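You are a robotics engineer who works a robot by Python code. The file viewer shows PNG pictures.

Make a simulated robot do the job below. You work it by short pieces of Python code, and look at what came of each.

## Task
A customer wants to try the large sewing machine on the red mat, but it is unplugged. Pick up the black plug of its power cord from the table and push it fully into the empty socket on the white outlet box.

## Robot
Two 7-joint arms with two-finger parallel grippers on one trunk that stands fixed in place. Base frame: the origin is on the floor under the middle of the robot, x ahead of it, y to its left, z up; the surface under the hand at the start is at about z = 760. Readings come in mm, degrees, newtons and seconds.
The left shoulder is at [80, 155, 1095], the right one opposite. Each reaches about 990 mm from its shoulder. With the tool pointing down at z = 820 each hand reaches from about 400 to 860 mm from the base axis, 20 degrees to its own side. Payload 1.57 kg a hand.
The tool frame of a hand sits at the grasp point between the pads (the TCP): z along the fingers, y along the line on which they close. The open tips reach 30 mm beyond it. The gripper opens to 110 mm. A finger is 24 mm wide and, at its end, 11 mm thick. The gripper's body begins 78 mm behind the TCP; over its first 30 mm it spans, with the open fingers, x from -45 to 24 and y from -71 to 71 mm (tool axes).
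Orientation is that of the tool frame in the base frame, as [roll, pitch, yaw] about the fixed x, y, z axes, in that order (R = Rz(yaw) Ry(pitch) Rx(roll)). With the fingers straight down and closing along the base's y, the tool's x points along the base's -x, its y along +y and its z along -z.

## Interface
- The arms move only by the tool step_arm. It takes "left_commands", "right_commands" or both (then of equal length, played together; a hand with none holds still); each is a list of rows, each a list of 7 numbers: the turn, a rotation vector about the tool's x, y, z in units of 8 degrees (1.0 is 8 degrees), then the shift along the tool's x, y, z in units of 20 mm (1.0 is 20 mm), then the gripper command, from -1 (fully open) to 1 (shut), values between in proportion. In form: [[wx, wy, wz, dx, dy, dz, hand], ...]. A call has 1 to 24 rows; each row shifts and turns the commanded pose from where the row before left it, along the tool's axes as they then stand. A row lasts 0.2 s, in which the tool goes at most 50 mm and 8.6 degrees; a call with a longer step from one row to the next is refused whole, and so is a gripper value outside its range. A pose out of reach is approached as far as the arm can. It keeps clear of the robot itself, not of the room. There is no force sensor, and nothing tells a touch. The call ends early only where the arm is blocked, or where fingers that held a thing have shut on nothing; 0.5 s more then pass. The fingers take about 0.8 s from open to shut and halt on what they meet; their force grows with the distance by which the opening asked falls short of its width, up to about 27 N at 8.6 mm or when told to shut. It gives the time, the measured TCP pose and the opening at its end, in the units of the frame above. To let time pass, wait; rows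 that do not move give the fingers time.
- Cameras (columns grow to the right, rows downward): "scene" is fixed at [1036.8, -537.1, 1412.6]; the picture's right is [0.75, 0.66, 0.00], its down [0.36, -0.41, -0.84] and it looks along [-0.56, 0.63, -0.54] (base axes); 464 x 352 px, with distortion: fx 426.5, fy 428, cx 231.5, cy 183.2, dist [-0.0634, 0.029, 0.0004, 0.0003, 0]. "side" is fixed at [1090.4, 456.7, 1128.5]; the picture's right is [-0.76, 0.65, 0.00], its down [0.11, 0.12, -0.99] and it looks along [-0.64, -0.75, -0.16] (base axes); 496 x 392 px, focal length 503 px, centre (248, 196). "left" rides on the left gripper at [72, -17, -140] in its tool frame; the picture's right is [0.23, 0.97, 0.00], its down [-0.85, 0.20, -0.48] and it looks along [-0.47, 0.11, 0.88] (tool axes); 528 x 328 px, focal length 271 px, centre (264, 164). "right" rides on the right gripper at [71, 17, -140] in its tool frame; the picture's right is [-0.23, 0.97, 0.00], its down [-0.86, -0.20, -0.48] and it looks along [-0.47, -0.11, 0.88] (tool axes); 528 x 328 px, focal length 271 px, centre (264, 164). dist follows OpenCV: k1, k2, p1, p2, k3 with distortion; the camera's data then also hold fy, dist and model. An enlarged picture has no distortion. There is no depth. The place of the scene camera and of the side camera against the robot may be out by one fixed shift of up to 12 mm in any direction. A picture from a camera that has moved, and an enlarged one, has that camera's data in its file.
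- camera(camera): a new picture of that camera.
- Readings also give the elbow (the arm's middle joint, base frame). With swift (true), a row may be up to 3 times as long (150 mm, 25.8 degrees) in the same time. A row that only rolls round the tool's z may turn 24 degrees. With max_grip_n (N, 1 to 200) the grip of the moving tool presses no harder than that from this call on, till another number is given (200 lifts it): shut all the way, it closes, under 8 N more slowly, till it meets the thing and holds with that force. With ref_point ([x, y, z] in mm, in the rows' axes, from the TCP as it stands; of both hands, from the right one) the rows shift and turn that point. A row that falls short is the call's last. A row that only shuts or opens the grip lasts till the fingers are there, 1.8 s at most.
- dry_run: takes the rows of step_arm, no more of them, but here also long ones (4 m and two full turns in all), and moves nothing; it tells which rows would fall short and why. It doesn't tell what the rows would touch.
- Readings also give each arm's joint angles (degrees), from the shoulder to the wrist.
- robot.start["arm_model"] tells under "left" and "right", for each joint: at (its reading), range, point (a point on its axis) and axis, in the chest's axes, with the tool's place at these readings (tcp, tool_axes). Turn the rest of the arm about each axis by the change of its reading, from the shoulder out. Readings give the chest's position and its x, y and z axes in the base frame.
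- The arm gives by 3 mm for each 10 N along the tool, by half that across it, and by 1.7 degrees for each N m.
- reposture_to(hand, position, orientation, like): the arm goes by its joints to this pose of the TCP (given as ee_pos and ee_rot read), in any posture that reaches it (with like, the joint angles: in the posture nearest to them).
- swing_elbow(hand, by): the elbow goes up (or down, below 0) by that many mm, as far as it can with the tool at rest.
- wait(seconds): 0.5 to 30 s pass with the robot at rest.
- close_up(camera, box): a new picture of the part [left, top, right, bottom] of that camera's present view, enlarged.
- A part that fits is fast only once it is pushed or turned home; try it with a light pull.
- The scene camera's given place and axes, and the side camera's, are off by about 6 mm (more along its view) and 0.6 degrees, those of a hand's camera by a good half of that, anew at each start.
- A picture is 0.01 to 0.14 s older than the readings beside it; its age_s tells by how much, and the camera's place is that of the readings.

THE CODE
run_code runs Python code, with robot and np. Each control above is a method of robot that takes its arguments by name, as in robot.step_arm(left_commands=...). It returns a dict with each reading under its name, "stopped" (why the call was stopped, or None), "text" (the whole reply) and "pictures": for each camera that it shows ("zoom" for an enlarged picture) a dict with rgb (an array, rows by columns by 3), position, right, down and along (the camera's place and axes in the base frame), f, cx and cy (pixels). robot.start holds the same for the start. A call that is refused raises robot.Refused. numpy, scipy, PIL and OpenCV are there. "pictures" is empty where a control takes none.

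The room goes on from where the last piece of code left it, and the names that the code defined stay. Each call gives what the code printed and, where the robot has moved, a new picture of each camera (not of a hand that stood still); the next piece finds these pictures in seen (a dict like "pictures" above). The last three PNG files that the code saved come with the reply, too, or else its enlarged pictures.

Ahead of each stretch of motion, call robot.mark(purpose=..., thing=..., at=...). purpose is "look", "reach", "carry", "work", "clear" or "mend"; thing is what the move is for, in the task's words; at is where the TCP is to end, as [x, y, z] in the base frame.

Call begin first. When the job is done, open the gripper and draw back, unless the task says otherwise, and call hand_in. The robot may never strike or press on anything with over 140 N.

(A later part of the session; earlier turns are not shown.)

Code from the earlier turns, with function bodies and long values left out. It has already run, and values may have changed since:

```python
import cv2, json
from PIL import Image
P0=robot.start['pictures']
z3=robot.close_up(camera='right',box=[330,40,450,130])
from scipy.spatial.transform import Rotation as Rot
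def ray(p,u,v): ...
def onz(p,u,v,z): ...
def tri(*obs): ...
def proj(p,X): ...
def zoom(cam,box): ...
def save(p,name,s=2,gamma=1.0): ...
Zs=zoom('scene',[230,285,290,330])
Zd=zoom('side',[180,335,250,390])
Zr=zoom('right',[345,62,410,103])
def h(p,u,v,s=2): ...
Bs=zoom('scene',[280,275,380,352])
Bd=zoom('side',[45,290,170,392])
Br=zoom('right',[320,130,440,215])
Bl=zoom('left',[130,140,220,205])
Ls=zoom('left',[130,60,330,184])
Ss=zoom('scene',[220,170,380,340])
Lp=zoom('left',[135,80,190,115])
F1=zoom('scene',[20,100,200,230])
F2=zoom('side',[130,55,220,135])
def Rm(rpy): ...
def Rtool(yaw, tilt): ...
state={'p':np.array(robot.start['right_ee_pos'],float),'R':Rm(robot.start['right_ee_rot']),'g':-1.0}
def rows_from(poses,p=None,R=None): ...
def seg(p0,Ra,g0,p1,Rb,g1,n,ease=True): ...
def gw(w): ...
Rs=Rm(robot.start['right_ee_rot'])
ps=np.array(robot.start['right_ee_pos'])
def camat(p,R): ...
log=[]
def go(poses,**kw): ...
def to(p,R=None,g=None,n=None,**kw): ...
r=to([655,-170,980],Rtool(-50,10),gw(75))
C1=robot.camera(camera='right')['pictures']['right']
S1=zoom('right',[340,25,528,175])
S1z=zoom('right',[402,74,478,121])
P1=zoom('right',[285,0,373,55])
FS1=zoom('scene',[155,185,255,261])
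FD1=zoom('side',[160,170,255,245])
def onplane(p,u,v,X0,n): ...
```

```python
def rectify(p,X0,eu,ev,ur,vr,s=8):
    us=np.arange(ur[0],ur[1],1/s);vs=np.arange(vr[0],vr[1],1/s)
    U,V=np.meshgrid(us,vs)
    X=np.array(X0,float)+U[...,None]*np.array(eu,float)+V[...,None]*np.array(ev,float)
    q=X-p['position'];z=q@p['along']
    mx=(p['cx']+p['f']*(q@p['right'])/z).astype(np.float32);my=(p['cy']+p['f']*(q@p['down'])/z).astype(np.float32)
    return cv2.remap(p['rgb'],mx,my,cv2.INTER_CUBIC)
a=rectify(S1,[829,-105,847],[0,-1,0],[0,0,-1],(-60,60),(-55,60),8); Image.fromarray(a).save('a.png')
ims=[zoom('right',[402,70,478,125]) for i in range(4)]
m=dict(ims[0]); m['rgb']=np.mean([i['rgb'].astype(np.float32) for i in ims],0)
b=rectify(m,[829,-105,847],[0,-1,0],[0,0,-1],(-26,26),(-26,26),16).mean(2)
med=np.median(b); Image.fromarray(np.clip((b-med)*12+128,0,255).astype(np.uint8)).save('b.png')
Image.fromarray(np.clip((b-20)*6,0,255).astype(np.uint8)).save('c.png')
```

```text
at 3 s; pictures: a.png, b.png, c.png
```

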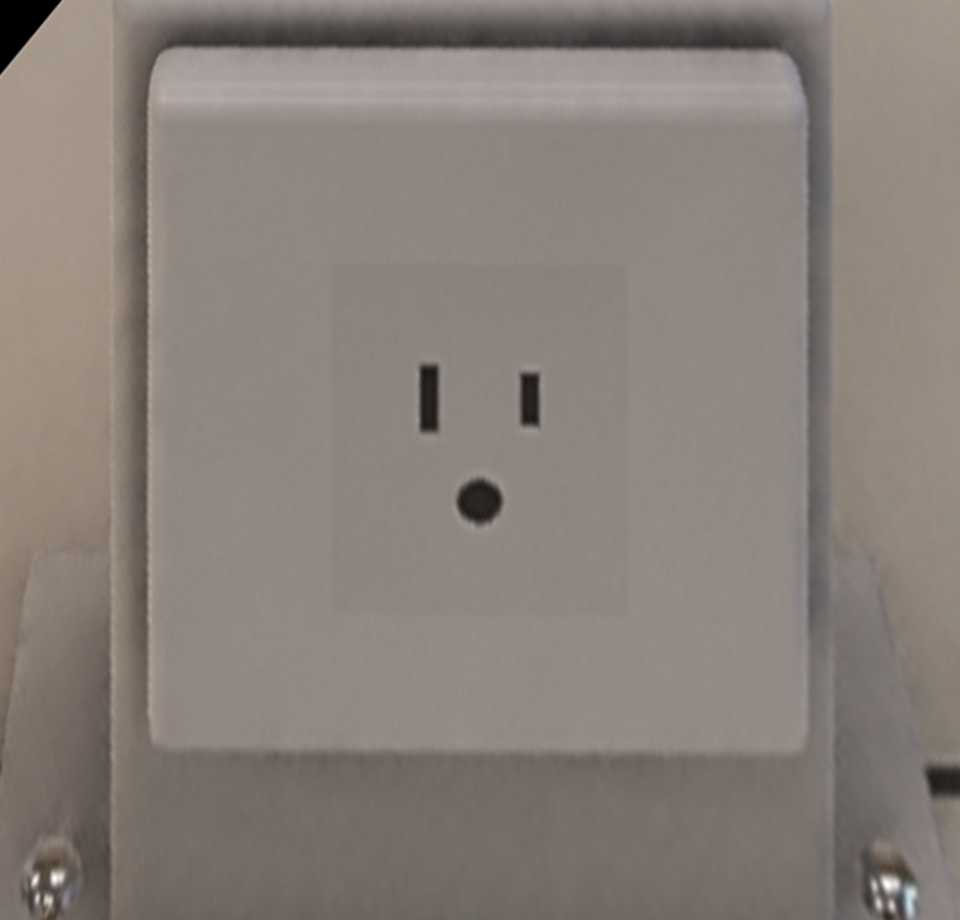

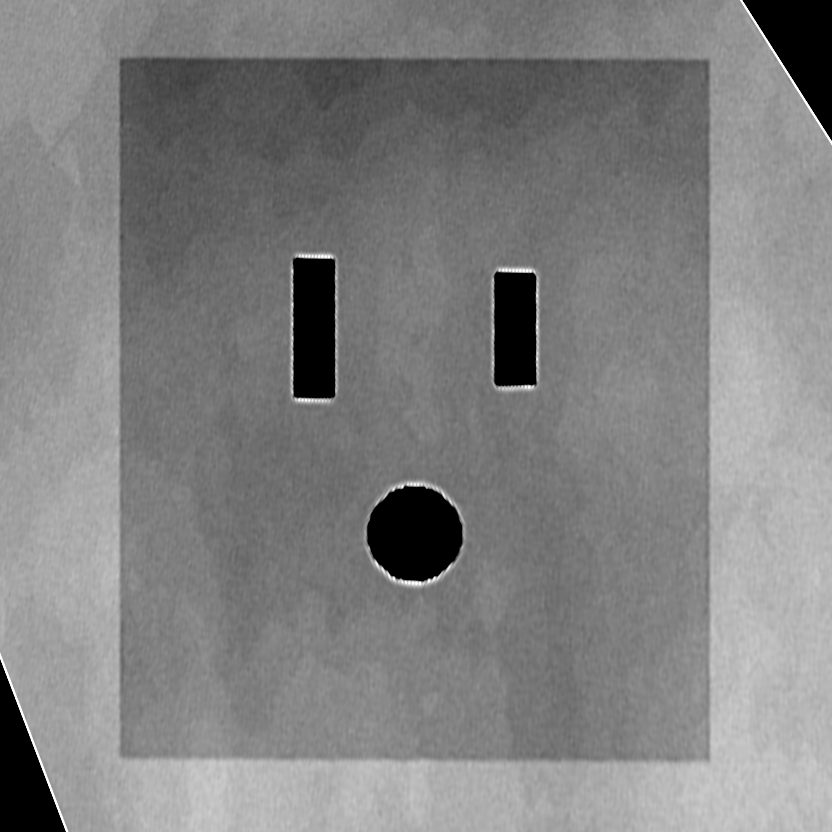

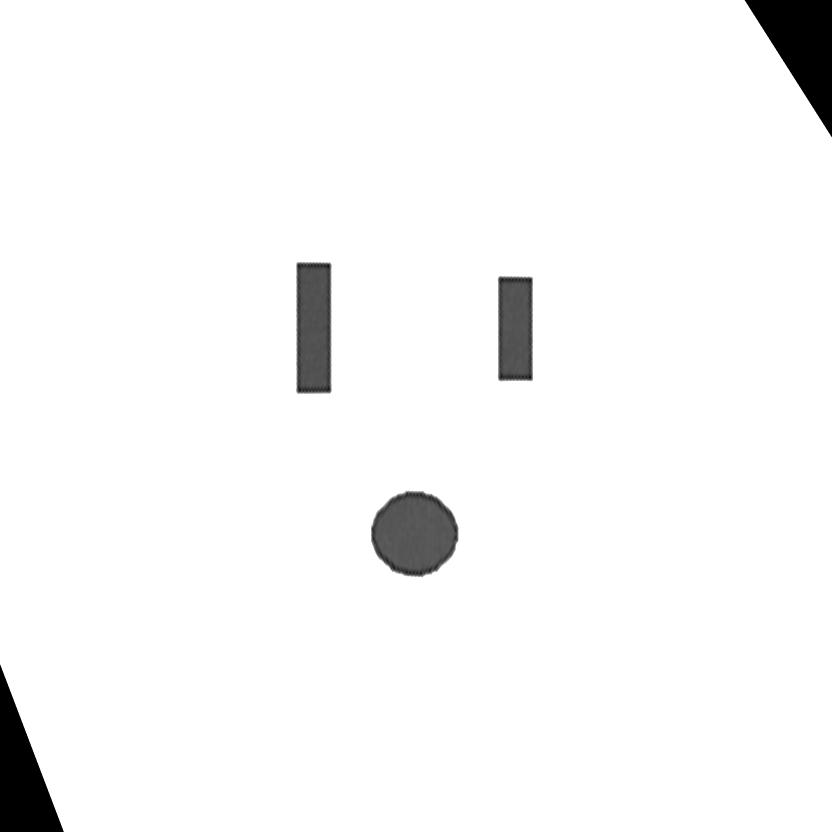

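```python
from scipy.optimize import least_squares
def Rins(tilt):
    return Rot.from_euler('x',90,degrees=True).as_matrix()@Rtool(0,tilt)
print(Rins(30))
for tilt in (15,25,35,45):
    Rg=Rtool(-111,tilt);Ri=Rins(tilt)
    pg=np.array([710,-90,778])-30*Rg[:,2]; pi=np.array([815,-111,847])-30*Ri[:,2]
    poses=[(pg+[0,0,60],Rg,0),(pg,Rg,0),(pg+[0,0,60],Rg,0),(pi-[50,0,0],Ri,0),(pi,Ri,0),(pi+[20,0,0],Ri,0)]
    print(tilt,robot.dry_run(right_commands=rows_from(poses))['text'])
G=zoom('right',[140,30,330,240]); save(G,'a.png',2)
Gd=zoom('side',[40,270,240,360]); save(Gd,'b.png',2)
H=zoom('scene',[130,30,290,260]); save(H,'c.png',2,0.7)
```

```text
[[-0.87  0.    0.5 ]
 [ 0.5   0.    0.87]
 [-0.    1.   -0.  ]]
15 right hand would fall short: row 6 (row 6: the arm is stretched; short by 14.0 mm and 0.0 degrees; no clear posture reaches the last pose from here; it does with the tool turned by [0.0, 0.0, -30.0] degrees about the base axes)
25 every row is in reach
35 every row is in reach
45 right hand would fall short: row 2 (row 2: the arm is stretched; short by 20.0 mm and 0.0 degrees; another posture of the arm reaches the last pose)
at 3 s; pictures: scene, side, a.png, b.png, c.png
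```

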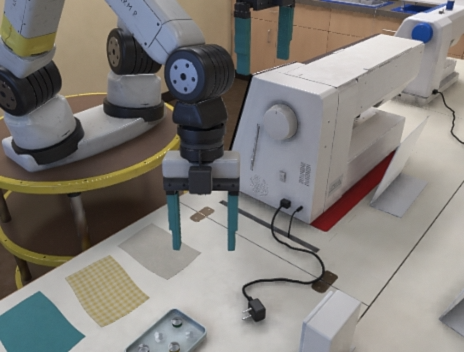

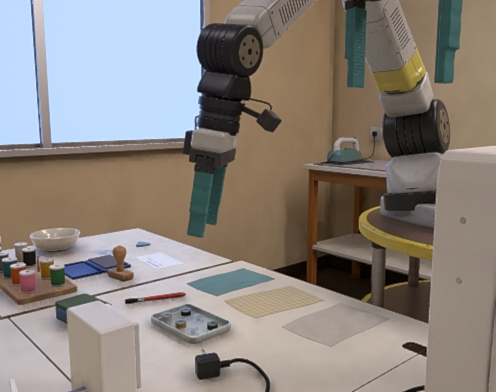

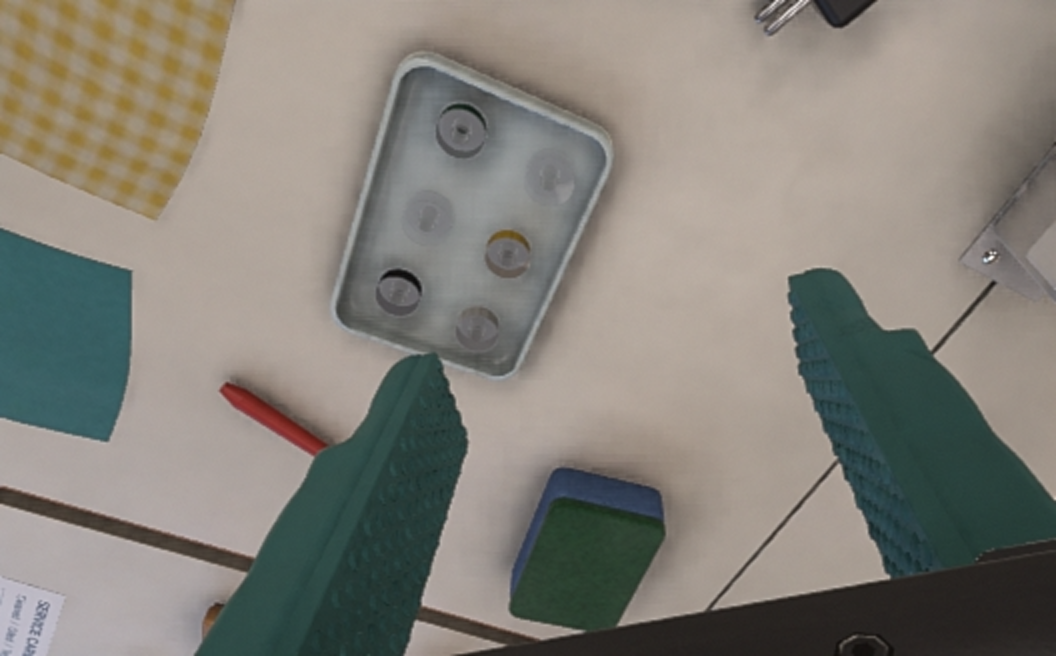

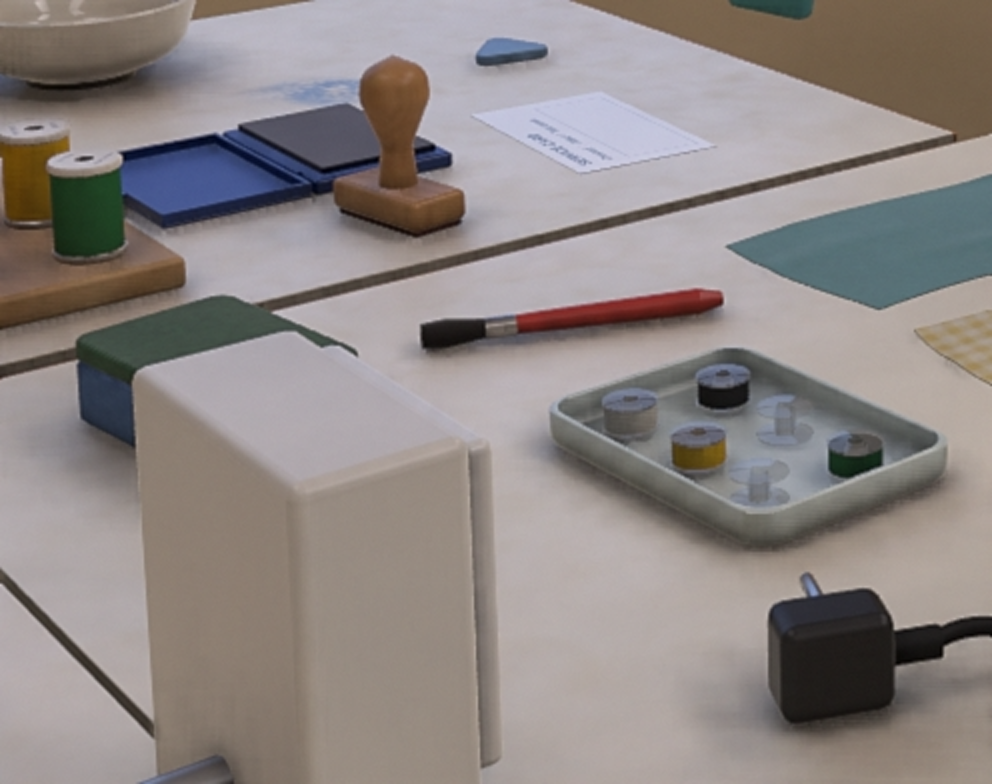

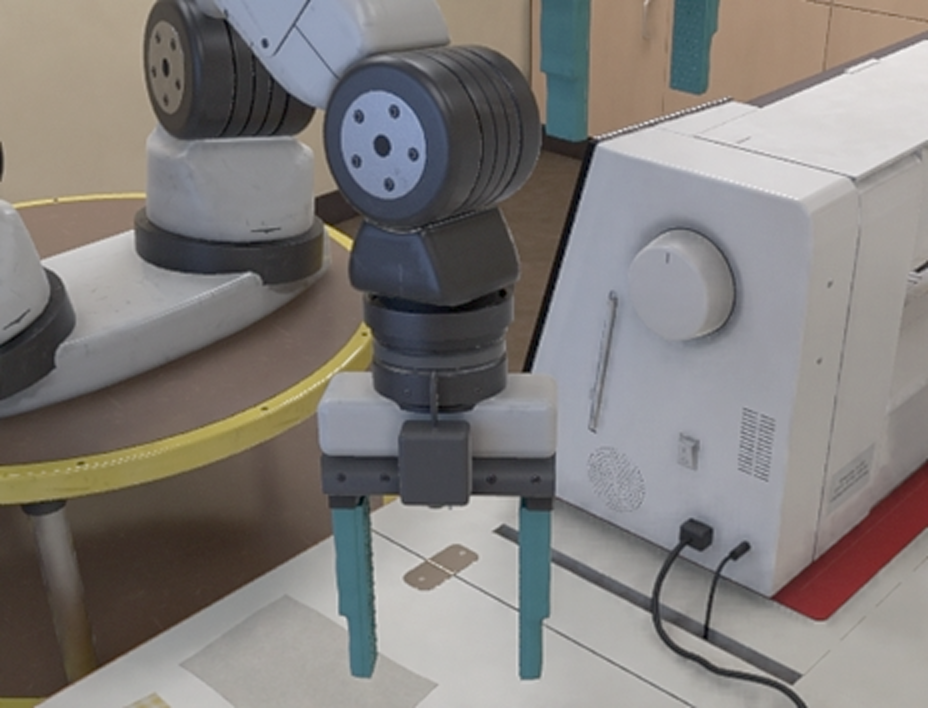

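```python
print('sponge',tri(h(G,511,610),h(Gd,225,296)),onz(*h(G,511,610),788),onz(*h(G,552,499),788),onz(*h(G,665,522),788),onz(*h(G,612,630),788))
print('tray',[onz(*h(G,*uv),770) for uv in [(410,52),(612,135),(512,378),(333,322)]])
print('stamp',tri((P0['right'],94,93),h(Gd,395,85)))
print('wheel',tri(h(H,665,290),(P0['left'],335,88)))
print('connector',tri(h(Ss,385,145),h(Ls,925,103)))
print('machine corner',tri(h(Ss,500,222),h(Ls,908,265)))
FA=zoom('right',[295,100,365,160]); FB=zoom('right',[165,130,235,190])
save(np.vstack([FA['rgb'],FB['rgb']]),'a.png',2,0.7); save(FS1,'b.png',2,0.7); save(FD1,'c.png',2,0.7)
```

```text
sponge (array([ 731.9 , -445.62,  791.33]), [3.522461451343307, 3.5224614513435952]) [ 736.04 -454.12  788.  ] [ 721.16 -364.08  788.  ] [ 782.29 -353.86  788.  ] [ 797.5  -446.17  788.  ]
tray [array([ 584.87, -193.26,  770.  ]), array([ 666.92, -187.43,  770.  ]), array([ 677.04, -314.76,  770.  ]), array([ 591.32, -321.17,  770.  ])]
stamp (array([ 596.38, -576.52,  821.89]), [4.12008810748869, 4.120088107488775])
wheel (array([ 537.28,  178.16, 1008.87]), [2.0967397572513784, 2.0967397572512456])
connector (array([569.1 , 181.02, 798.62]), [1.57454915603988, 1.574549156039854])
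machine corner (array([638.66, 200.95, 764.77]), [0.013560518484584373, 0.013560518484546407])
at 3 s; pictures: a.png, b.png, c.png
```

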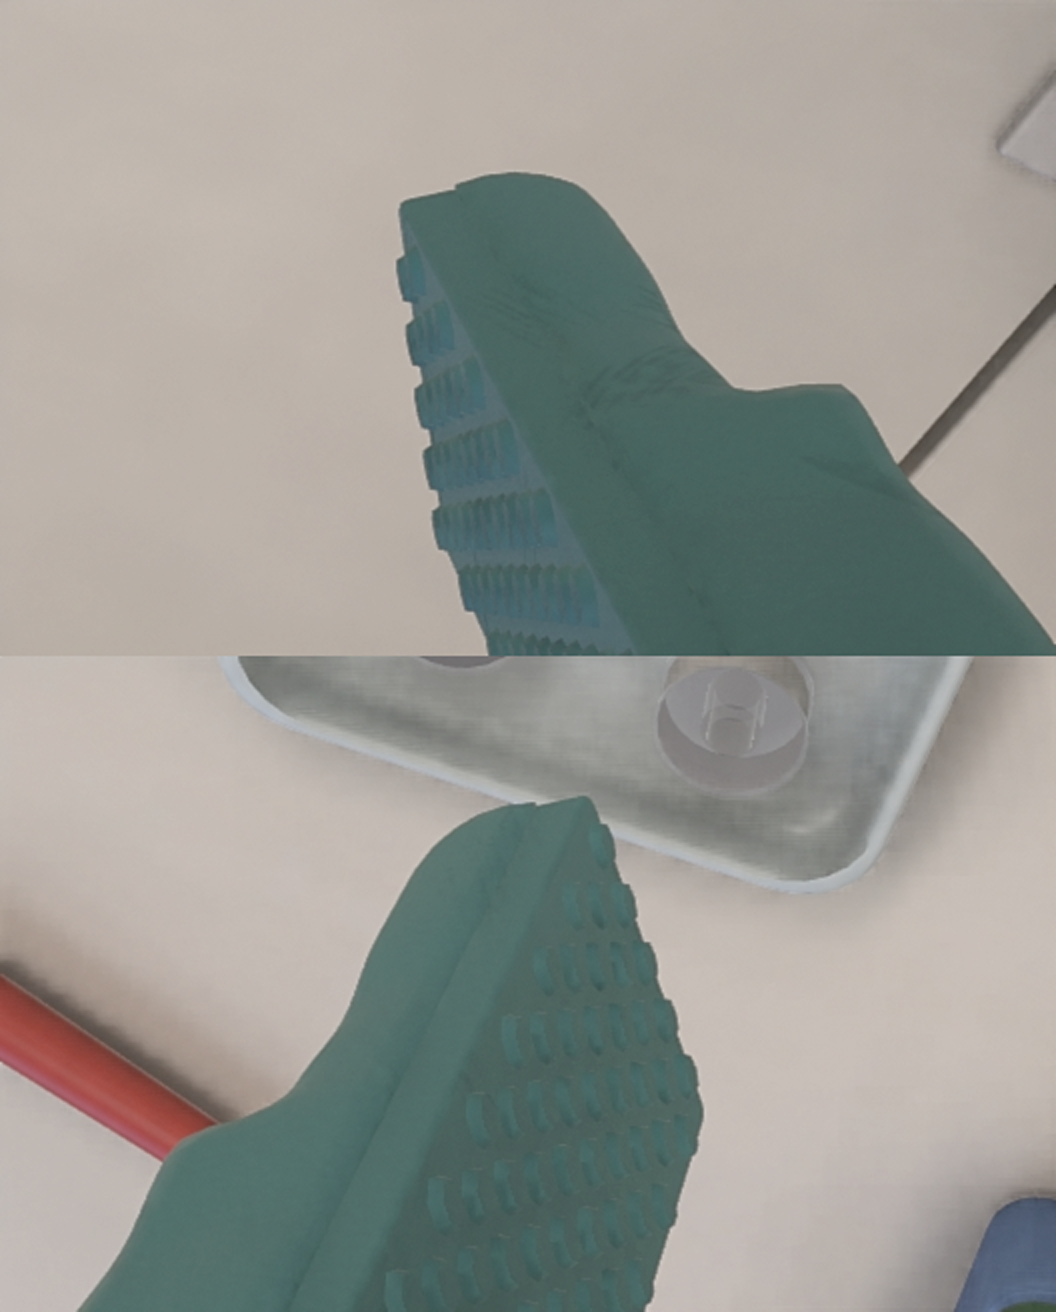

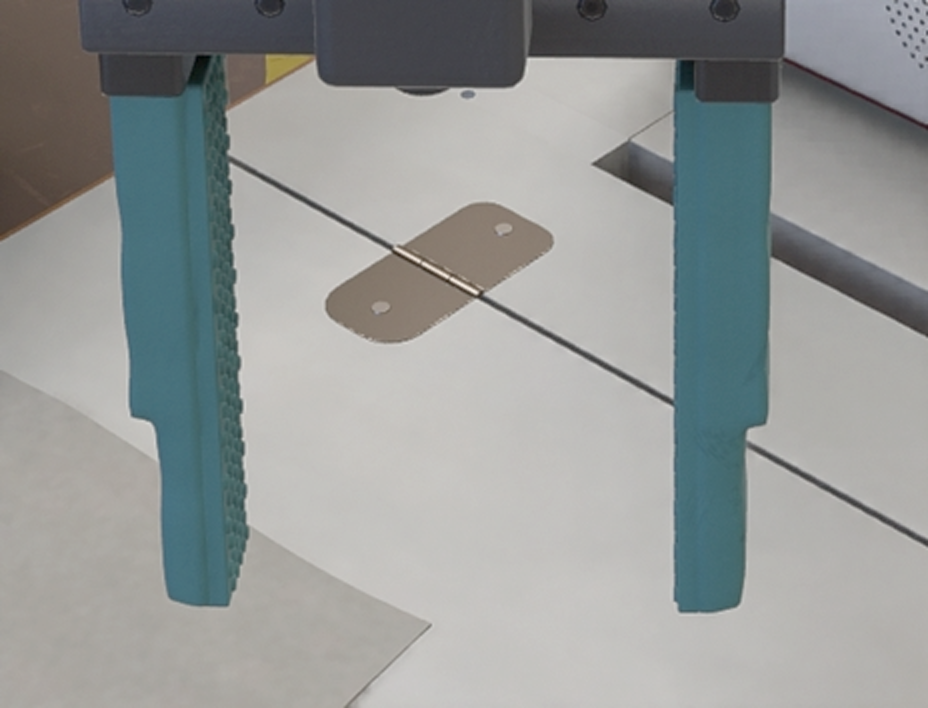

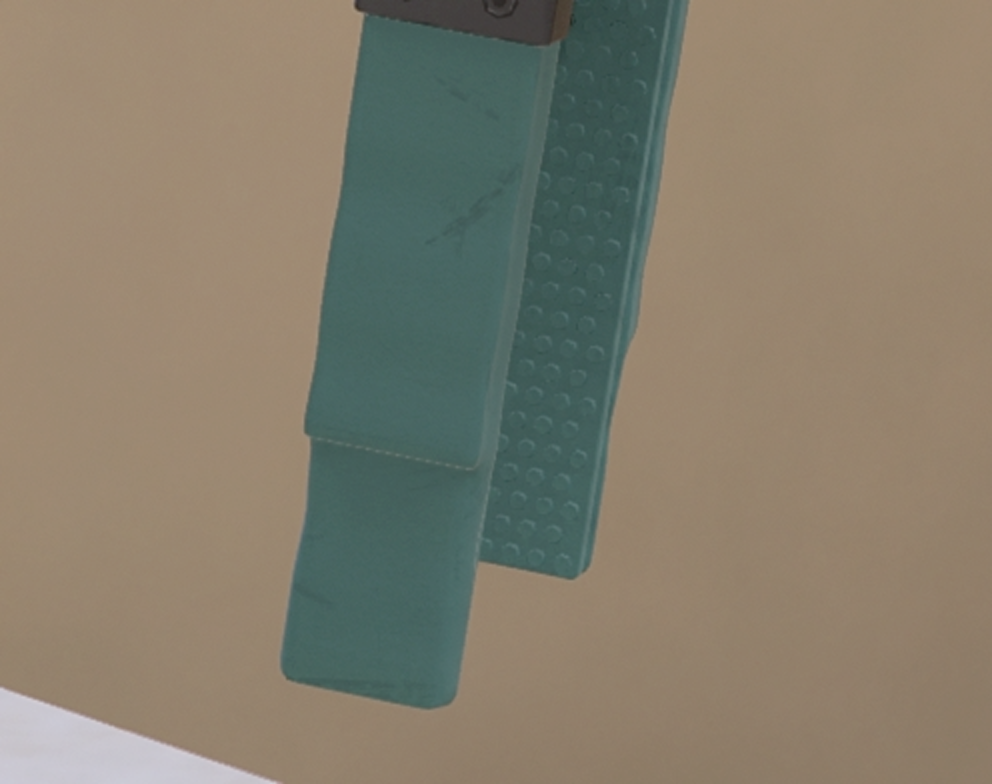

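```python
AM=robot.start['arm_model']['right'];CP=np.array(robot.start['chest position']);CA=np.array(robot.start['chest axes']).T
def fk(q):
    R=np.eye(3);t=np.zeros(3);pts=[];axs=[]
    for i in range(7):
        a=np.array(AM['axis'][i]);a=a/np.linalg.norm(a);p=np.array(AM['point'][i])
        pts.append(CP+CA@(R@p+t));axs.append(CA@R@a)
        Ri=Rot.from_rotvec(a*np.radians(q[i]-AM['at'][i])).as_matrix()
        t=t+R@(p-Ri@p);R=R@Ri
    return CP+CA@(R@np.array(AM['tcp'])+t),CA@R@np.array(AM['tool_axes']).T,np.array(pts),np.array(axs)
def ik(p,R,q0):
    q0=np.array(q0,float)
    def f(q):
        a,b,_,_=fk(q);return np.r_[a-p,5*Rot.from_matrix(b@R.T).as_rotvec(degrees=True),0.02*(q-q0)]
    return least_squares(f,q0).x
q=np.array(r['right_joint angles']);print(fk(q)[0],fk(q)[2][3],r['right_elbow'])
def segd(a,b,p):
    t=np.clip((p-a)@(b-a)/((b-a)@(b-a)),0,1);return np.linalg.norm(a+t*(b-a)-p)
Lpts=[np.array([x,y,z]) for x in (546,570) for y,z in ((32,1164),(27,1200),(27,1272))]+[np.array([x,38,z]) for x in (534,580) for z in (1272,1320)]
for tilt in (20,25,30):
    qq=q.copy();Rg=Rtool(-111,tilt);pg=np.array([710,-90,778])-30*Rg[:,2]
    for pp in (pg-45*Rg[:,2],pg+[0,0,40],pg):
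        for (a,b,_) in seg(*fk(qq)[:2],0,pp,Rg,0,5): qq=ik(a,b,qq)
        pts=fk(qq)[2]
        print(tilt,qq.round(0),'elbow',pts[3].round(0),pts[4].round(0),'wrist',pts[5].round(0),'clear',min(segd(pts[i],pts[i+1],L) for L in Lpts for i in (3,4)).round(0))
    Ri=Rins(tilt);pi=np.array([817,-111,847])-30*Ri[:,2]
    for (a,b,_) in seg(*fk(qq)[:2],0,pi,Ri,0,15): qq=ik(a,b,qq)
    pts,axs=fk(qq)[2:]
    print('   ins',qq.round(0),'elbow',pts[3].round(0),'wrist',pts[5].round(0),axs[5])
```

```text
[ 650.91 -168.43  984.35] [ 324.63 -151.9  1404.37] [324.4, -151.2, 1406.4]
20 [-26.  70. -28.  56.   1.  70. 123.] elbow [ 431.  -24. 1219.] [ 544.   -3. 1195.] wrist [ 749.   12. 1077.] clear 30.0
20 [-25.  69. -28.  60.   1.  68. 122.] elbow [ 430.  -29. 1227.] [ 543.  -11. 1199.] wrist [ 744.   -3. 1075.] clear 38.0
20 [-25.  72. -28.  59.   1.  65. 123.] elbow [ 438.  -27. 1203.] [ 549.   -9. 1169.] wrist [ 744.   -3. 1035.] clear 41.0
   ins [ 41. 111. 100.  41. -27.  69. -11.] elbow [ 384. -343.  926.] wrist [ 724. -368.  847.] [ 0.17 -0.06  0.98]
25 [-26.  74. -29.  50.  -1.  76. 125.] elbow [ 436.  -14. 1192.] [ 549.   13. 1174.] wrist [ 758.   35. 1066.] clear 17.0
25 [-26.  72. -30.  55.  -1.  73. 124.] elbow [ 433.  -18. 1206.] [ 546.    4. 1182.] wrist [ 751.   18. 1065.] clear 27.0
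25 [-25.  76. -29.  53.  -1.  70. 125.] elbow [ 440.  -17. 1181.] [ 552.    5. 1151.] wrist [ 751.   18. 1025.] clear 30.0
   ins [ 46. 116. 106.  52. -37.  61.  -4.] elbow [ 355. -356.  895.] wrist [ 702. -358.  847.] [ 0.07 -0.03  1.  ]
30 [-26.  79. -30.  41.  -3.  83. 127.] elbow [ 441.   -8. 1160.] [ 553.   25. 1148.] wrist [ 767.   58. 1053.] clear 18.0
30 [-27.  76. -31.  49.  -3.  79. 126.] elbow [ 437.  -11. 1182.] [ 550.   16. 1163.] wrist [ 759.   37. 1054.] clear 16.0
30 [-26.  80. -30.  47.  -3.  77. 127.] elbow [ 442.  -11. 1156.] [ 554.   17. 1131.] wrist [ 759.   37. 1014.] clear 35.0
   ins [ 26.  80.  11.  61. -98. -72. 125.] elbow [ 436. -326. 1097.] wrist [ 680. -347.  847.] [-0.71  0.41 -0.58]
at 3 s; pictures: none, as the robot has not moved
```

```python
print(robot.dry_run(right_commands=rows_from([((558,60,1100),Rtool(0,0),0)]))['text'])
Rg=Rtool(-111,25);pg=np.array([710,-90,778])-30*Rg[:,2]
for dy,dz in ((0,45),(20,45),(40,45),(60,45),(90,45),(120,45),(0,100),(30,100)):
    print(dy,dz,robot.dry_run(right_commands=rows_from([(pg+[-dy*0.4,dy,dz],Rg,0)]))['text'])
```

```text
right hand would fall short: row 1 (row 1: the arm would meet the other arm; short by 103.0 mm and 19.0 degrees; no clear posture reaches the last pose from here; it does with the tool turned by [0.0, 30.0, 0.0] degrees about the base axes)
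0 45 every row is in reach
20 45 every row is in reach
40 45 every row is in reach
60 45 every row is in reach
90 45 every row is in reach
120 45 every row is in reach
0 100 every row is in reach
30 100 every row is in reach
at 3 s; pictures: scene, side
```

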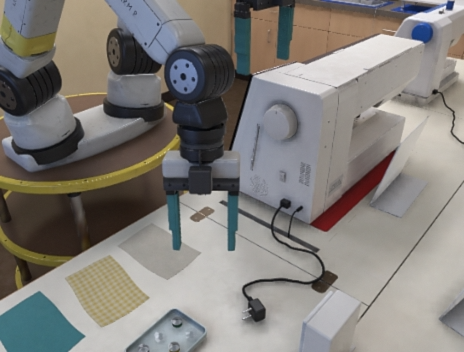

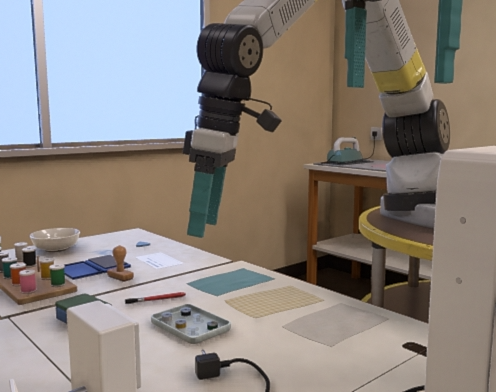

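```python
# bundle adjustment. obs: (camkey, poseindex, picture, u, v, pointname)
def camR(p):
    M=np.array([p['right'],p['down'],p['along']]).T
    U,_,V=np.linalg.svd(M);return U@V
poses_m=[dict(p=ps,R=Rs,cam=P0['right']),dict(p=np.array(r['right_ee_pos']),R=Rm(r['right_ee_rot']),cam=C1)]
OBS=[]
def ob(cam,k,pic,u,v,name,sig=1.0):
    _,u,v=h(pic,u,v);OBS.append((cam,k,{a:b for a,b in pic.items() if a!='rgb'},u,v,name,sig))
for name,l in {
 'utip':[('scene',0,Zs,192,427),('side',0,Zd,315,212),('right',0,Zr,308,368),('left',0,Lp,210,465),('right',1,P1,316,489)],
 'ltip':[('scene',0,Zs,190,533),('right',0,Zr,260,332),('left',0,Lp,275,418),('right',1,P1,281,438)],
 'topc':[('scene',0,Zs,412,305),('side',0,Zd,390,305),('right',0,Zr,585,405),('right',1,P1,601,250)],
 'boot':[('scene',0,Zs,292,208),('side',0,Zd,705,398),('right',0,Zr,656,104)],
 'scr-':[('right',1,S1,422,381),('right',0,Br,275,205)],
 'scr+':[('right',1,S1,710,45),('left',0,Bl,582,947-656)],
 'bc':[('right',1,S1,379,387),('right',0,Br,240,175)],
 'b--':[('scene',0,Bs,255,445),('side',0,Bd,428,84),('right',0,Br,478,420),('right',1,S1,645,580)],
 'b+-':[('scene',0,Bs,470,582),('side',0,Bd,190,147),('right',0,Br,484,568),('right',1,S1,755,636)],
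 'b++':[('scene',0,Bs,742,252),('side',0,Bd,440,325)],
 'b-+':[('scene',0,Bs,530,137),('side',0,Bd,692,252),('right',1,S1,1015,238)],
 'p-':[('scene',0,Bs,222,415),('side',0,Bd,497,106),('right',1,S1,622,535)],
 'p+':[('scene',0,Bs,468,147),('side',0,Bd,733,254),('right',1,S1,950,233)],
}.items():
    for o in l: ob(*o,name,1.0 if 'tip' in name or 'scr' in name else 2.0)
# finger corners: name=(sx,sy,width)
ob('right',1,FA,400,203,(1,1,75.));ob('right',1,FB,589,795-656,(1,-1,75.));ob('right',1,FB,704,1115-656,(-1,-1,75.),2)
ob('scene',1,FS1,229,606,(-1,-1,75.));ob('scene',1,FS1,678,612,(-1,1,75.))
ob('side',1,FD1,577,580,(1,-1,75.))
ob('side',0,F2,379,679,(1,-1,110.));ob('side',0,F2,265,681,(-1,-1,110.));ob('side',0,F2,615,691,(-1,1,110.))
ob('scene',0,F1,717,399,(-1,1,110.));ob('scene',0,F1,660,368,(1,1,110.));ob('scene',0,F1,345,590,(-1,-1,110.))
OBS.append(('right',0,{a:b for a,b in z3['pictures']['zoom'].items() if a!='rgb'},102,264,(1,1,110.),1.0))
for pm in poses_m: print(pm['R'].T@(pm['cam']['position']-pm['p']),Rot.from_matrix(pm['R'].T@camR(pm['cam'])).as_rotvec(degrees=True))
RC0=Rot.from_matrix([pm['R'].T@camR(pm['cam']) for pm in poses_m]).mean().as_matrix();TC0=np.array([71.,17,-140])
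def rv(v): return Rot.from_rotvec(v,degrees=True).as_matrix()
def BA(verbose=True,extra=None):
    names=sorted({o[5] for o in OBS if isinstance(o[5],str)})
    X0=[tri(*[(o[2],o[3],o[4]) for o in OBS if o[5]==n])[0] for n in names]
    K=len(poses_m)
    x0=np.r_[np.zeros(24+6*K+3+6),np.ravel(X0)]
    def unpack(x):
        E=dict(zip(['scene','side','left','right'],x[:24].reshape(4,6)));D=x[24:24+6*K].reshape(K,6);fg=x[24+6*K:27+6*K];gv=x[27+6*K:33+6*K]
        X=dict(zip(names,x[33+6*K:].reshape(-1,3)))
        T=[(pm['p']+d[:3],rv(d[3:])@pm['R']) for pm,d in zip(poses_m,D)]
        return E,D,fg,gv,X,T
    def cam(E,T,c,k):
        if c=='right':
            p,R=T[k];return p+R@(TC0+E[c][:3]),R@rv(E[c][3:])@RC0
        return P0[c]['position']+E[c][:3],rv(E[c][3:])@camR(P0[c])
    def f(x):
        E,D,fg,gv,X,T=unpack(x);res=[];cc={}
        for c,k,p,u,v,n,s in OBS:
            if (c,k) not in cc: cc[c,k]=cam(E,T,c,k)
            o,R=cc[c,k]
            P=X[n] if isinstance(n,str) else T[k][0]+T[k][1]@np.array([n[0]*(12+fg[0]),n[1]*(n[2]/2+0.5+fg[1]),30+fg[2]])
            q=R.T@(P-o);res+=[(p['cx']+p['f']*q[0]/q[2]-0.5-u)/s,(p['cy']+p['f']*q[1]/q[2]-0.5-v)/s]
        for c,(a,b) in dict(scene=(8,.5),side=(8,.5),left=(2.5,.3),right=(2.5,.3)).items(): res+=list(E[c][:3]/a)+list(E[c][3:]/b)
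        for d,pm,(p,R) in zip(D,poses_m,T):
            res+=list(d[:3]/1.2)+list(d[3:]/.15)
            res+=list((p+R@(TC0+gv[:3])-pm['cam']['position'])/0.8)+list(Rot.from_matrix(R@rv(gv[3:])@RC0@camR(pm['cam']).T).as_rotvec(degrees=True)/.15)
        res+=list(fg/0.6)+list(gv[:3]/0.4)+list(gv[3:]/.2)
        if extra: res+=list(extra(X,T))
        return np.array(res)
    s=least_squares(f,x0,loss='soft_l1',f_scale=2)
    E,D,fg,gv,X,T=unpack(s.x)
    def fix(c,k,p):
        o,R=cam(E,T,c,k);p=dict(p);p.update(position=o,right=R[:,0],down=R[:,1],along=R[:,2],cx=p['cx']-.5,cy=p['cy']-.5);return p
    if verbose:
        print(E,'\n',D,fg,gv)
        for n in X: print(n,X[n])
        rr=s.fun[:2*len(OBS)].reshape(-1,2)
        print('rms',np.sqrt((rr**2).mean()),[(o[0],o[1],o[5],e.round(1)) for o,e in zip(OBS,rr) if np.abs(e).max()>2])
    return dict(E=E,X=X,T=T,fix=fix,fg=fg)
B=BA()
```

```text
[  73.7    16.65 -140.53] [-20.47 -25.57 100.73]
[  72.61   14.94 -138.85] [-20.38 -25.7  100.67]
{'scene': array([-5.32,  1.4 , -7.14,  0.39,  0.32, -0.18]), 'side': array([ 9.12, -5.49, -1.68, -0.27,  0.03, -0.28]), 'left': array([-0.89, -0.57,  1.12, -0.05, -0.08, -0.25]), 'right': array([ 5.39, -0.48,  1.97, -0.1 , -0.05, -0.24])} 
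 [[-1.52  0.24  0.16  0.08 -0.02  0.12]
 [-1.54 -0.47 -0.58 -0.09 -0.07  0.01]] [-0.26  0.36 -0.08] [ 0.28 -0.13  0.03  0.03  0.05  0.05]
b++ [880.55 -54.37 889.97]
b+- [ 880.37 -145.91  889.65]
b-+ [839.82 -54.78 889.55]
b-- [ 839.92 -145.83  889.94]
bc [ 835.96 -165.87  762.7 ]
boot [677.44 -79.97 774.63]
ltip [ 695.59 -121.94  766.04]
p+ [830.86 -59.56 885.21]
p- [ 830.6  -140.44  885.23]
scr+ [844.89 -44.22 765.8 ]
scr- [ 846.48 -157.53  764.13]
topc [706.   -93.37 789.03]
utip [ 695.57 -122.09  784.91]
rms 0.4824495256696513 []
at 3 s; pictures: none, as the robot has not moved
```

```python
TILT=27
Rg=Rtool(-110.5,TILT)
a_dir=np.array([np.cos(np.radians(-110.5)),np.sin(np.radians(-110.5)),0])
pc=np.array([706,-93.4,775.5])
tipc=pc-4*a_dir+[0,0,6]
pg=tipc-30*Rg[:,2]
off=np.array([2.3,-0.7,-0.8]) # my book-kept command minus the fitted true pose
print(pg)
robot.mark(purpose='reach',thing='black plug of the power cord',at=[float(v) for v in pg.round()])
r=to(pg-38*Rg[:,2]+off,Rg,gw(54),n=11)
C2=robot.camera(camera='right')['pictures']['right']
poses_m.append(dict(p=np.array(r['right_ee_pos']),R=Rm(r['right_ee_rot']),cam=C2))
print(r['right_elbow'])
```

```text
[712.17 -76.9  808.23]
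stopped None t 7.0 cmd [720.51 -61.44 841.29] meas [719.8 -60.2 843.1] rot err [ 0.06 -0.12  0.05] w 53.1 q [-19.0, 71.9, -8.2, 50.0, -22.7, 78.6, 135.0]
[445.5, -49.8, 1199.4]
at 7 s; pictures: scene, right, side
```

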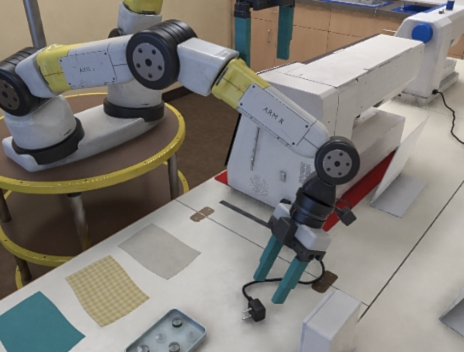

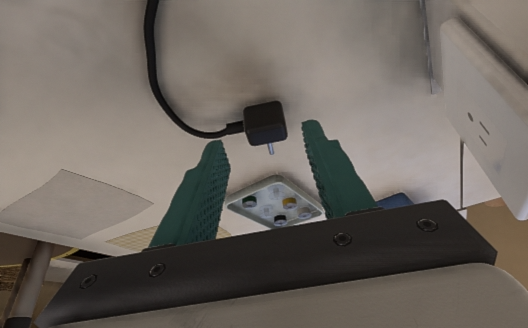

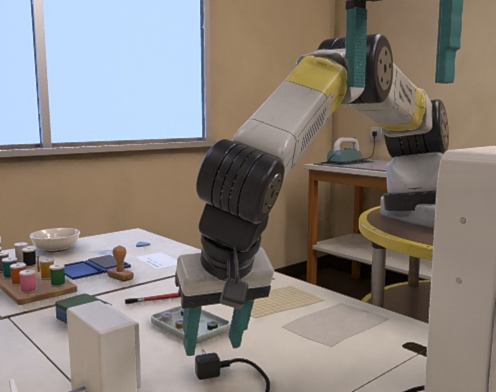

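```python
P2=zoom('right',[195,85,335,172]); save(P2,'a.png',2,0.55)
FS2=zoom('scene',[232,262,312,325]); FD2=zoom('side',[170,325,252,390])
S2=zoom('right',[410,60,528,170])
save(FS2,'b.png',2,0.7); save(FD2,'c.png',2,0.7)
```

```text
at 7 s; pictures: a.png, b.png, c.png
```

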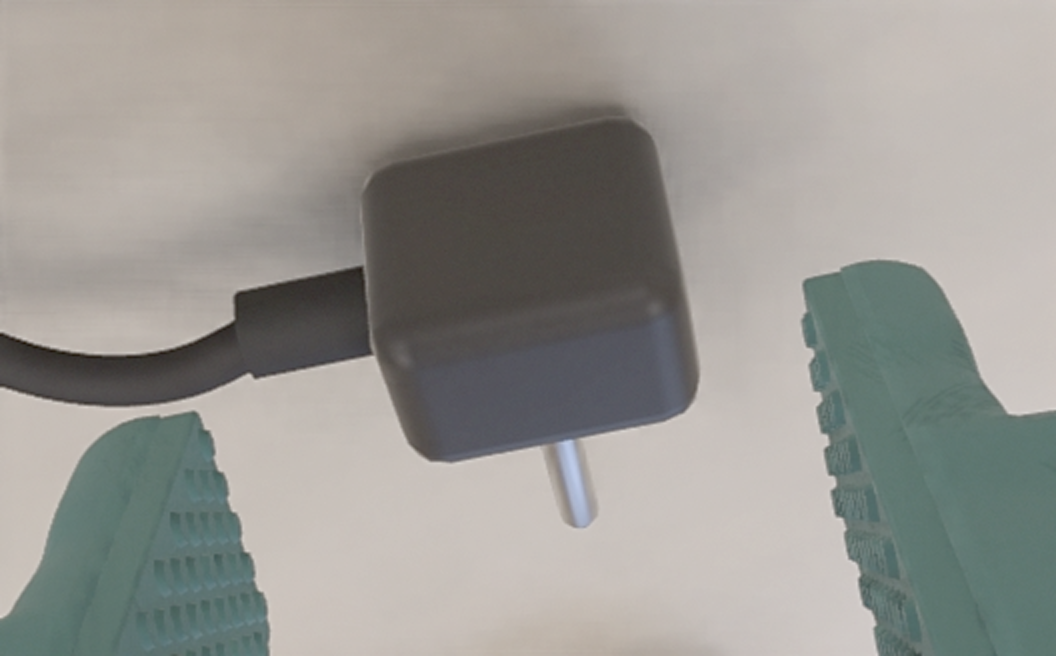

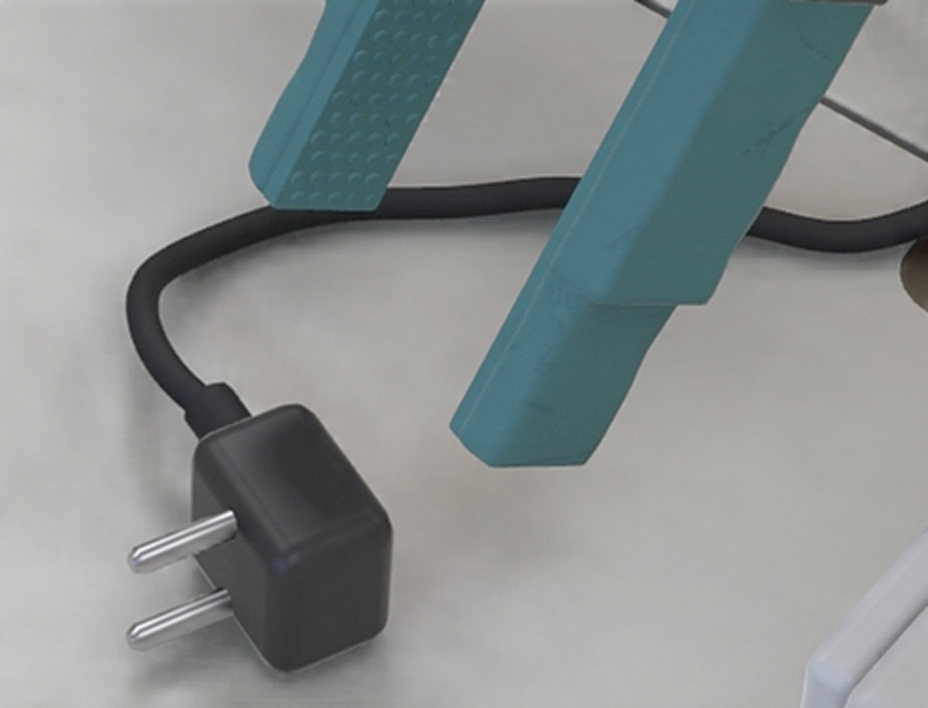

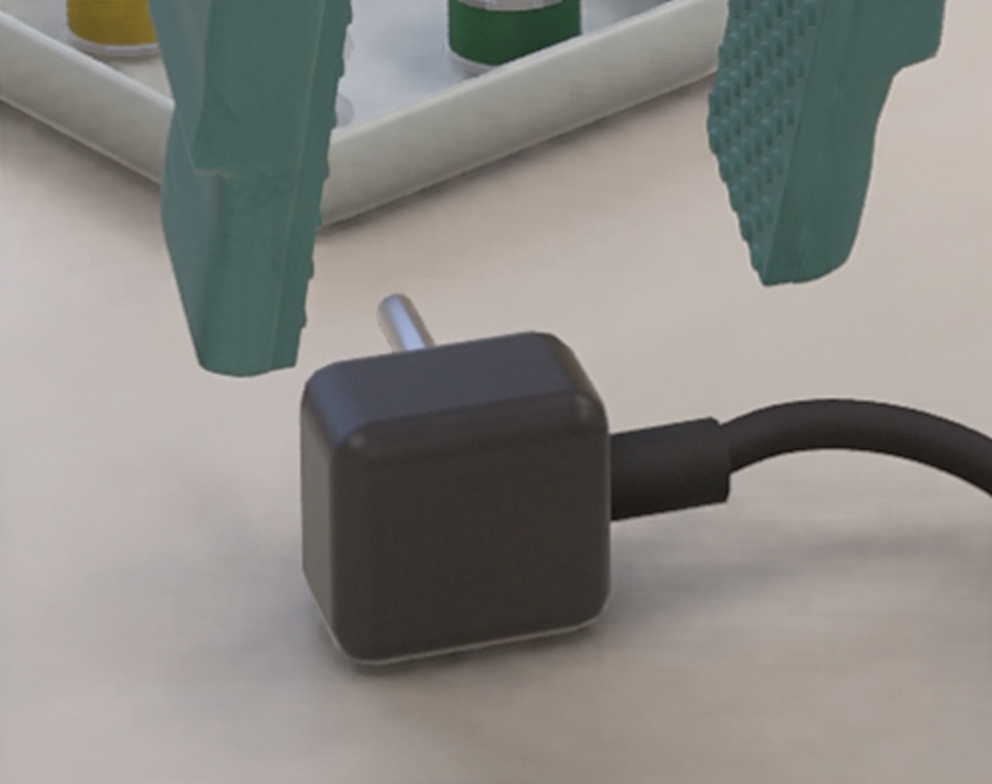

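```python
save(S2,'d.png',2,0.8)
```

```text
at 7 s; pictures: d.png
```

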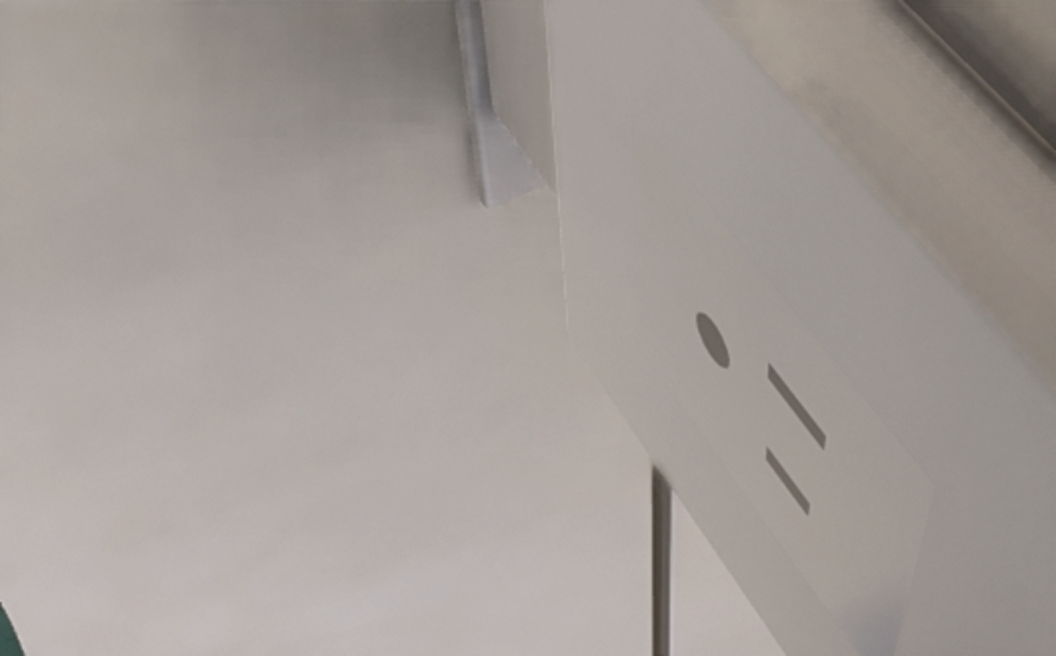

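```python
w=53.1
ob('right',2,P2,804,280,(1,1,w));ob('right',2,P2,197,411,(1,-1,w))
ob('scene',2,FS2,273,208,(-1,-1,w));ob('scene',2,FS2,377,211,(1,-1,w));ob('scene',2,FS2,449,428,(-1,1,w))
ob('side',2,FD2,296,366,(1,1,w));ob('side',2,FD2,764,286,(1,-1,w))
ob('right',2,P2,581,521,'utip');ob('right',2,P2,245,335,'boot',2)
ob('right',2,S2,487,206,'bc',2)
for n,a,b in (('gnd',(713,340),(437,283)),('slotL',(797,406),(597.5,282.5)),('slotR',(788,481),(461,424.3))):
    ob('right',2,S2,*a,n,0.7);ob('right',1,S1z,*b,n,0.7)
B=BA()
print(B['T'][2][0],state['p']-B['T'][2][0],Rot.from_matrix(B['T'][2][1]@state['R'].T).as_rotvec(degrees=True))
from scipy.spatial import ConvexHull
sph=np.array([[np.cos(a)*np.cos(b),np.sin(a)*np.cos(b),np.sin(b)] for a in np.linspace(0,2*np.pi,32,endpoint=False) for b in np.linspace(-np.pi/2,np.pi/2,17)])
def projN(p,X):
    q=X-p['position'];z=q@p['along'];return np.c_[p['cx']+p['f']*(q@p['right'])/z,p['cy']+p['f']*(q@p['down'])/z]
# plug frame: x along the pins, z = top (as it lay), cord towards -y
def body_pts(dim):
    hx,hy,hz,rr=dim
    return np.concatenate([np.array([sx*(hx-rr),sy*(hy-rr),sz*(hz-rr)])+rr*sph for sx in(-1,1) for sy in(-1,1) for sz in(-1,1)])
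def sil_res(p,X,pts):
    Hh=ConvexHull(projN(p,X));pts=(np.array(pts,float)+.5)/2-.5
    return (pts@Hh.equations[:,:2].T+Hh.equations[:,2]).max(1)
sil=[(B['fix']('right',2,P2),[(420,155),(560,124),(664,180),(690,320),(620,429),(480,456),(395,405),(364,220),(647,126),(693,406),(420,454),(368,178)]),
 (B['fix']('scene',0,Zs),[(380,216),(475,270),(530,346),(551,420),(546,490),(500,548),(430,574),(355,537),(290,443),(274,320),(432,213),(384,574)]),
 (B['fix']('side',0,Zd),[(280,281),(440,254),(540,296),(574,520),(500,607),(340,635),(232,582),(210,400),(212,500),(222,300),(506,256),(565,589),(266,635)]),
 (B['fix']('right',1,P1),[(672,92),(750,226),(720,382),(640,445),(520,408),(395,237),(783,300),(612,14),(590,466),(359,158)]),
 (B['fix']('right',0,Zr),[(700,370),(655,490),(560,561),(490,550),(405,516),(380,430),(430,285),(520,217),(712,282),(620,557)])]
def fplug(x):
    R=rv([0,0,x[3]]);X=x[:3]+body_pts(x[4:8])@R.T
    res=[sil_res(p,X,pts) for p,pts in sil]
    res+=[(x[:3]+R@[x[8],0,9.5]-B['X']['utip'])*3,(x[:3]+R@[x[8],0,-9.5]-B['X']['ltip'])*3]
    return np.concatenate(res)
s=least_squares(fplug,[706,-93,775.5,-110,11.5,17,17,3.5,30.5],diff_step=1e-4);print(s.x,np.sqrt((s.fun**2).mean()))
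PL=s.x;Rp=rv([0,0,PL[3]]);print('boot',Rp.T@(B['X']['boot']-PL[:3]))
```

```text
{'scene': array([-4.94,  1.68, -6.79,  0.41,  0.28, -0.11]), 'side': array([ 9.36, -5.45, -1.07, -0.24, -0.02, -0.3 ]), 'left': array([-0.86, -0.41,  1.1 , -0.04, -0.1 , -0.25]), 'right': array([ 5.65, -0.52,  2.06, -0.1 , -0.13, -0.24])} 
 [[-1.62  0.38  0.07  0.09 -0.01  0.13]
 [-1.49 -0.24 -0.62 -0.03 -0.08  0.04]
 [-0.81  0.45 -0.26 -0.06  0.06 -0.  ]] [-0.26  0.35 -0.07] [ 0.3  -0.27  0.05  0.08  0.04  0.08]
b++ [880.78 -54.03 890.26]
b+- [ 880.59 -145.56  889.86]
b-+ [840.   -54.45 889.75]
b-- [ 840.13 -145.5   890.11]
bc [ 836.77 -165.56  762.47]
boot [677.77 -79.71 774.6 ]
gnd [ 829.07 -100.36  836.66]
ltip [ 695.82 -121.65  766.05]
p+ [831.05 -59.24 885.39]
p- [ 830.82 -140.11  885.4 ]
scr+ [844.97 -43.86 766.13]
scr- [ 846.8  -157.19  764.24]
slotL [829.09 -94.02 849.52]
slotR [ 829.12 -106.72  849.54]
topc [706.21 -93.08 789.04]
utip [ 695.79 -121.79  784.84]
rms 0.4533699742905263 []
[718.99 -59.75 842.84] [ 1.53 -1.68 -1.55] [ 0.01 -0.06  0.04]
[ 707.07  -93.29  774.56 -111.53   11.66   16.67   14.95    4.43   30.58] 1.198806950667438
boot [ -1.87 -32.24   0.04]
at 7 s; pictures: none, as the robot has not moved
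```

```python
def fplug(x):
    R=rv([0,0,x[3]])@rv([x[9],x[10],0]);X=x[:3]+body_pts(x[4:8])@R.T
    res=[sil_res(p,X,pts) for p,pts in sil]
    res+=[(x[:3]+R@[x[8],0,9.5]-B['X']['utip'])*1,(x[:3]+R@[x[8],0,-9.5]-B['X']['ltip'])*1]
    return np.concatenate(res)
s=least_squares(fplug,np.r_[PL,0.1,0.1]);print(s.x,np.sqrt((s.fun**2).mean()),s.fun.round(1))
PL2=s.x;Rp=rv([0,0,PL2[3]])@rv([PL2[9],PL2[10],0]);pp_=PL2[:3];DIM=PL2[4:8]
th=np.linspace(0,2*np.pi,32)
def cyl(c0,c1,r_):
    c0=np.array(c0,float);c1=np.array(c1,float);d=(c1-c0)/np.linalg.norm(c1-c0);e=np.cross(d,[.3,.5,.8]);e/=np.linalg.norm(e);f_=np.cross(d,e)
    ring=r_*(np.outer(np.cos(th),e)+np.outer(np.sin(th),f_));return np.r_[c0+ring,c1+ring]
def parts(): return [body_pts(DIM),cyl([-2,-17,0],[-2,-32,0],4.75)]+[np.r_[cyl([12,0,z],[29,0,z],2.2),np.array([28.8,0,z])+2.2*sph] for z in(9.5,-9.5)]
def fingers(w): return [np.array([[x,sy*(w/2+y),z] for x in(-12,12) for y in(0.5,11) for z in(30,0)]) for sy in(-1,1)]
def overlay(p,sets,gamma=0.6,s=2):
    im=cv2.resize((255*(p['rgb']/255.)**gamma).astype(np.uint8),None,fx=s,fy=s,interpolation=cv2.INTER_CUBIC)
    for X,col in sets:
        uv=(projN(p,X)+.5)*s-.5
        hv=uv[ConvexHull(uv).vertices]
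        cv2.polylines(im,[(hv*16).astype(np.int32)],True,col,1,cv2.LINE_AA,4)
    return im
sets=[(pp_+X@Rp.T,(255,255,0)) for X in parts()]+[(B['T'][2][0]+X@B['T'][2][1].T,(255,0,0)) for X in fingers(53.1)]
for n,(c,k,p) in zip('abc',[('right',2,P2),('scene',2,FS2),('right',0,Zr)]): Image.fromarray(overlay(B['fix'](c,k,p),sets)).save(n+'.png')
```

```text
[ 707.07  -93.29  774.5  -111.45   11.59   16.68   14.94    4.37   30.58
    0.32   -0.47] 1.0867153565992043 [-1.  -0.1  0.9  0.5  0.3  0.2 -1.  -1.1  0.4  1.5 -0.8 -1.   1.4 -1.4
 -2.  -0.4 -0.4 -0.2 -1.8  0.7  0.6  0.9 -0.1 -0.2 -0.4  0.5 -0.8  1.1
  0.5  0.5  0.3 -0.1 -0.5 -0.3 -2.1  3.  -0.4  0.1 -1.2  1.4 -0.1 -1.1
  2.2 -1.  -0.8 -0.8 -0.5  2.7  2.1 -0.8 -0.9  1.8 -0.8 -1.7  0.3  1.6
  0.6  0.1  0.1 -0.6  0.1 -0.2 -0.8]
at 7 s; pictures: a.png, b.png, c.png
```

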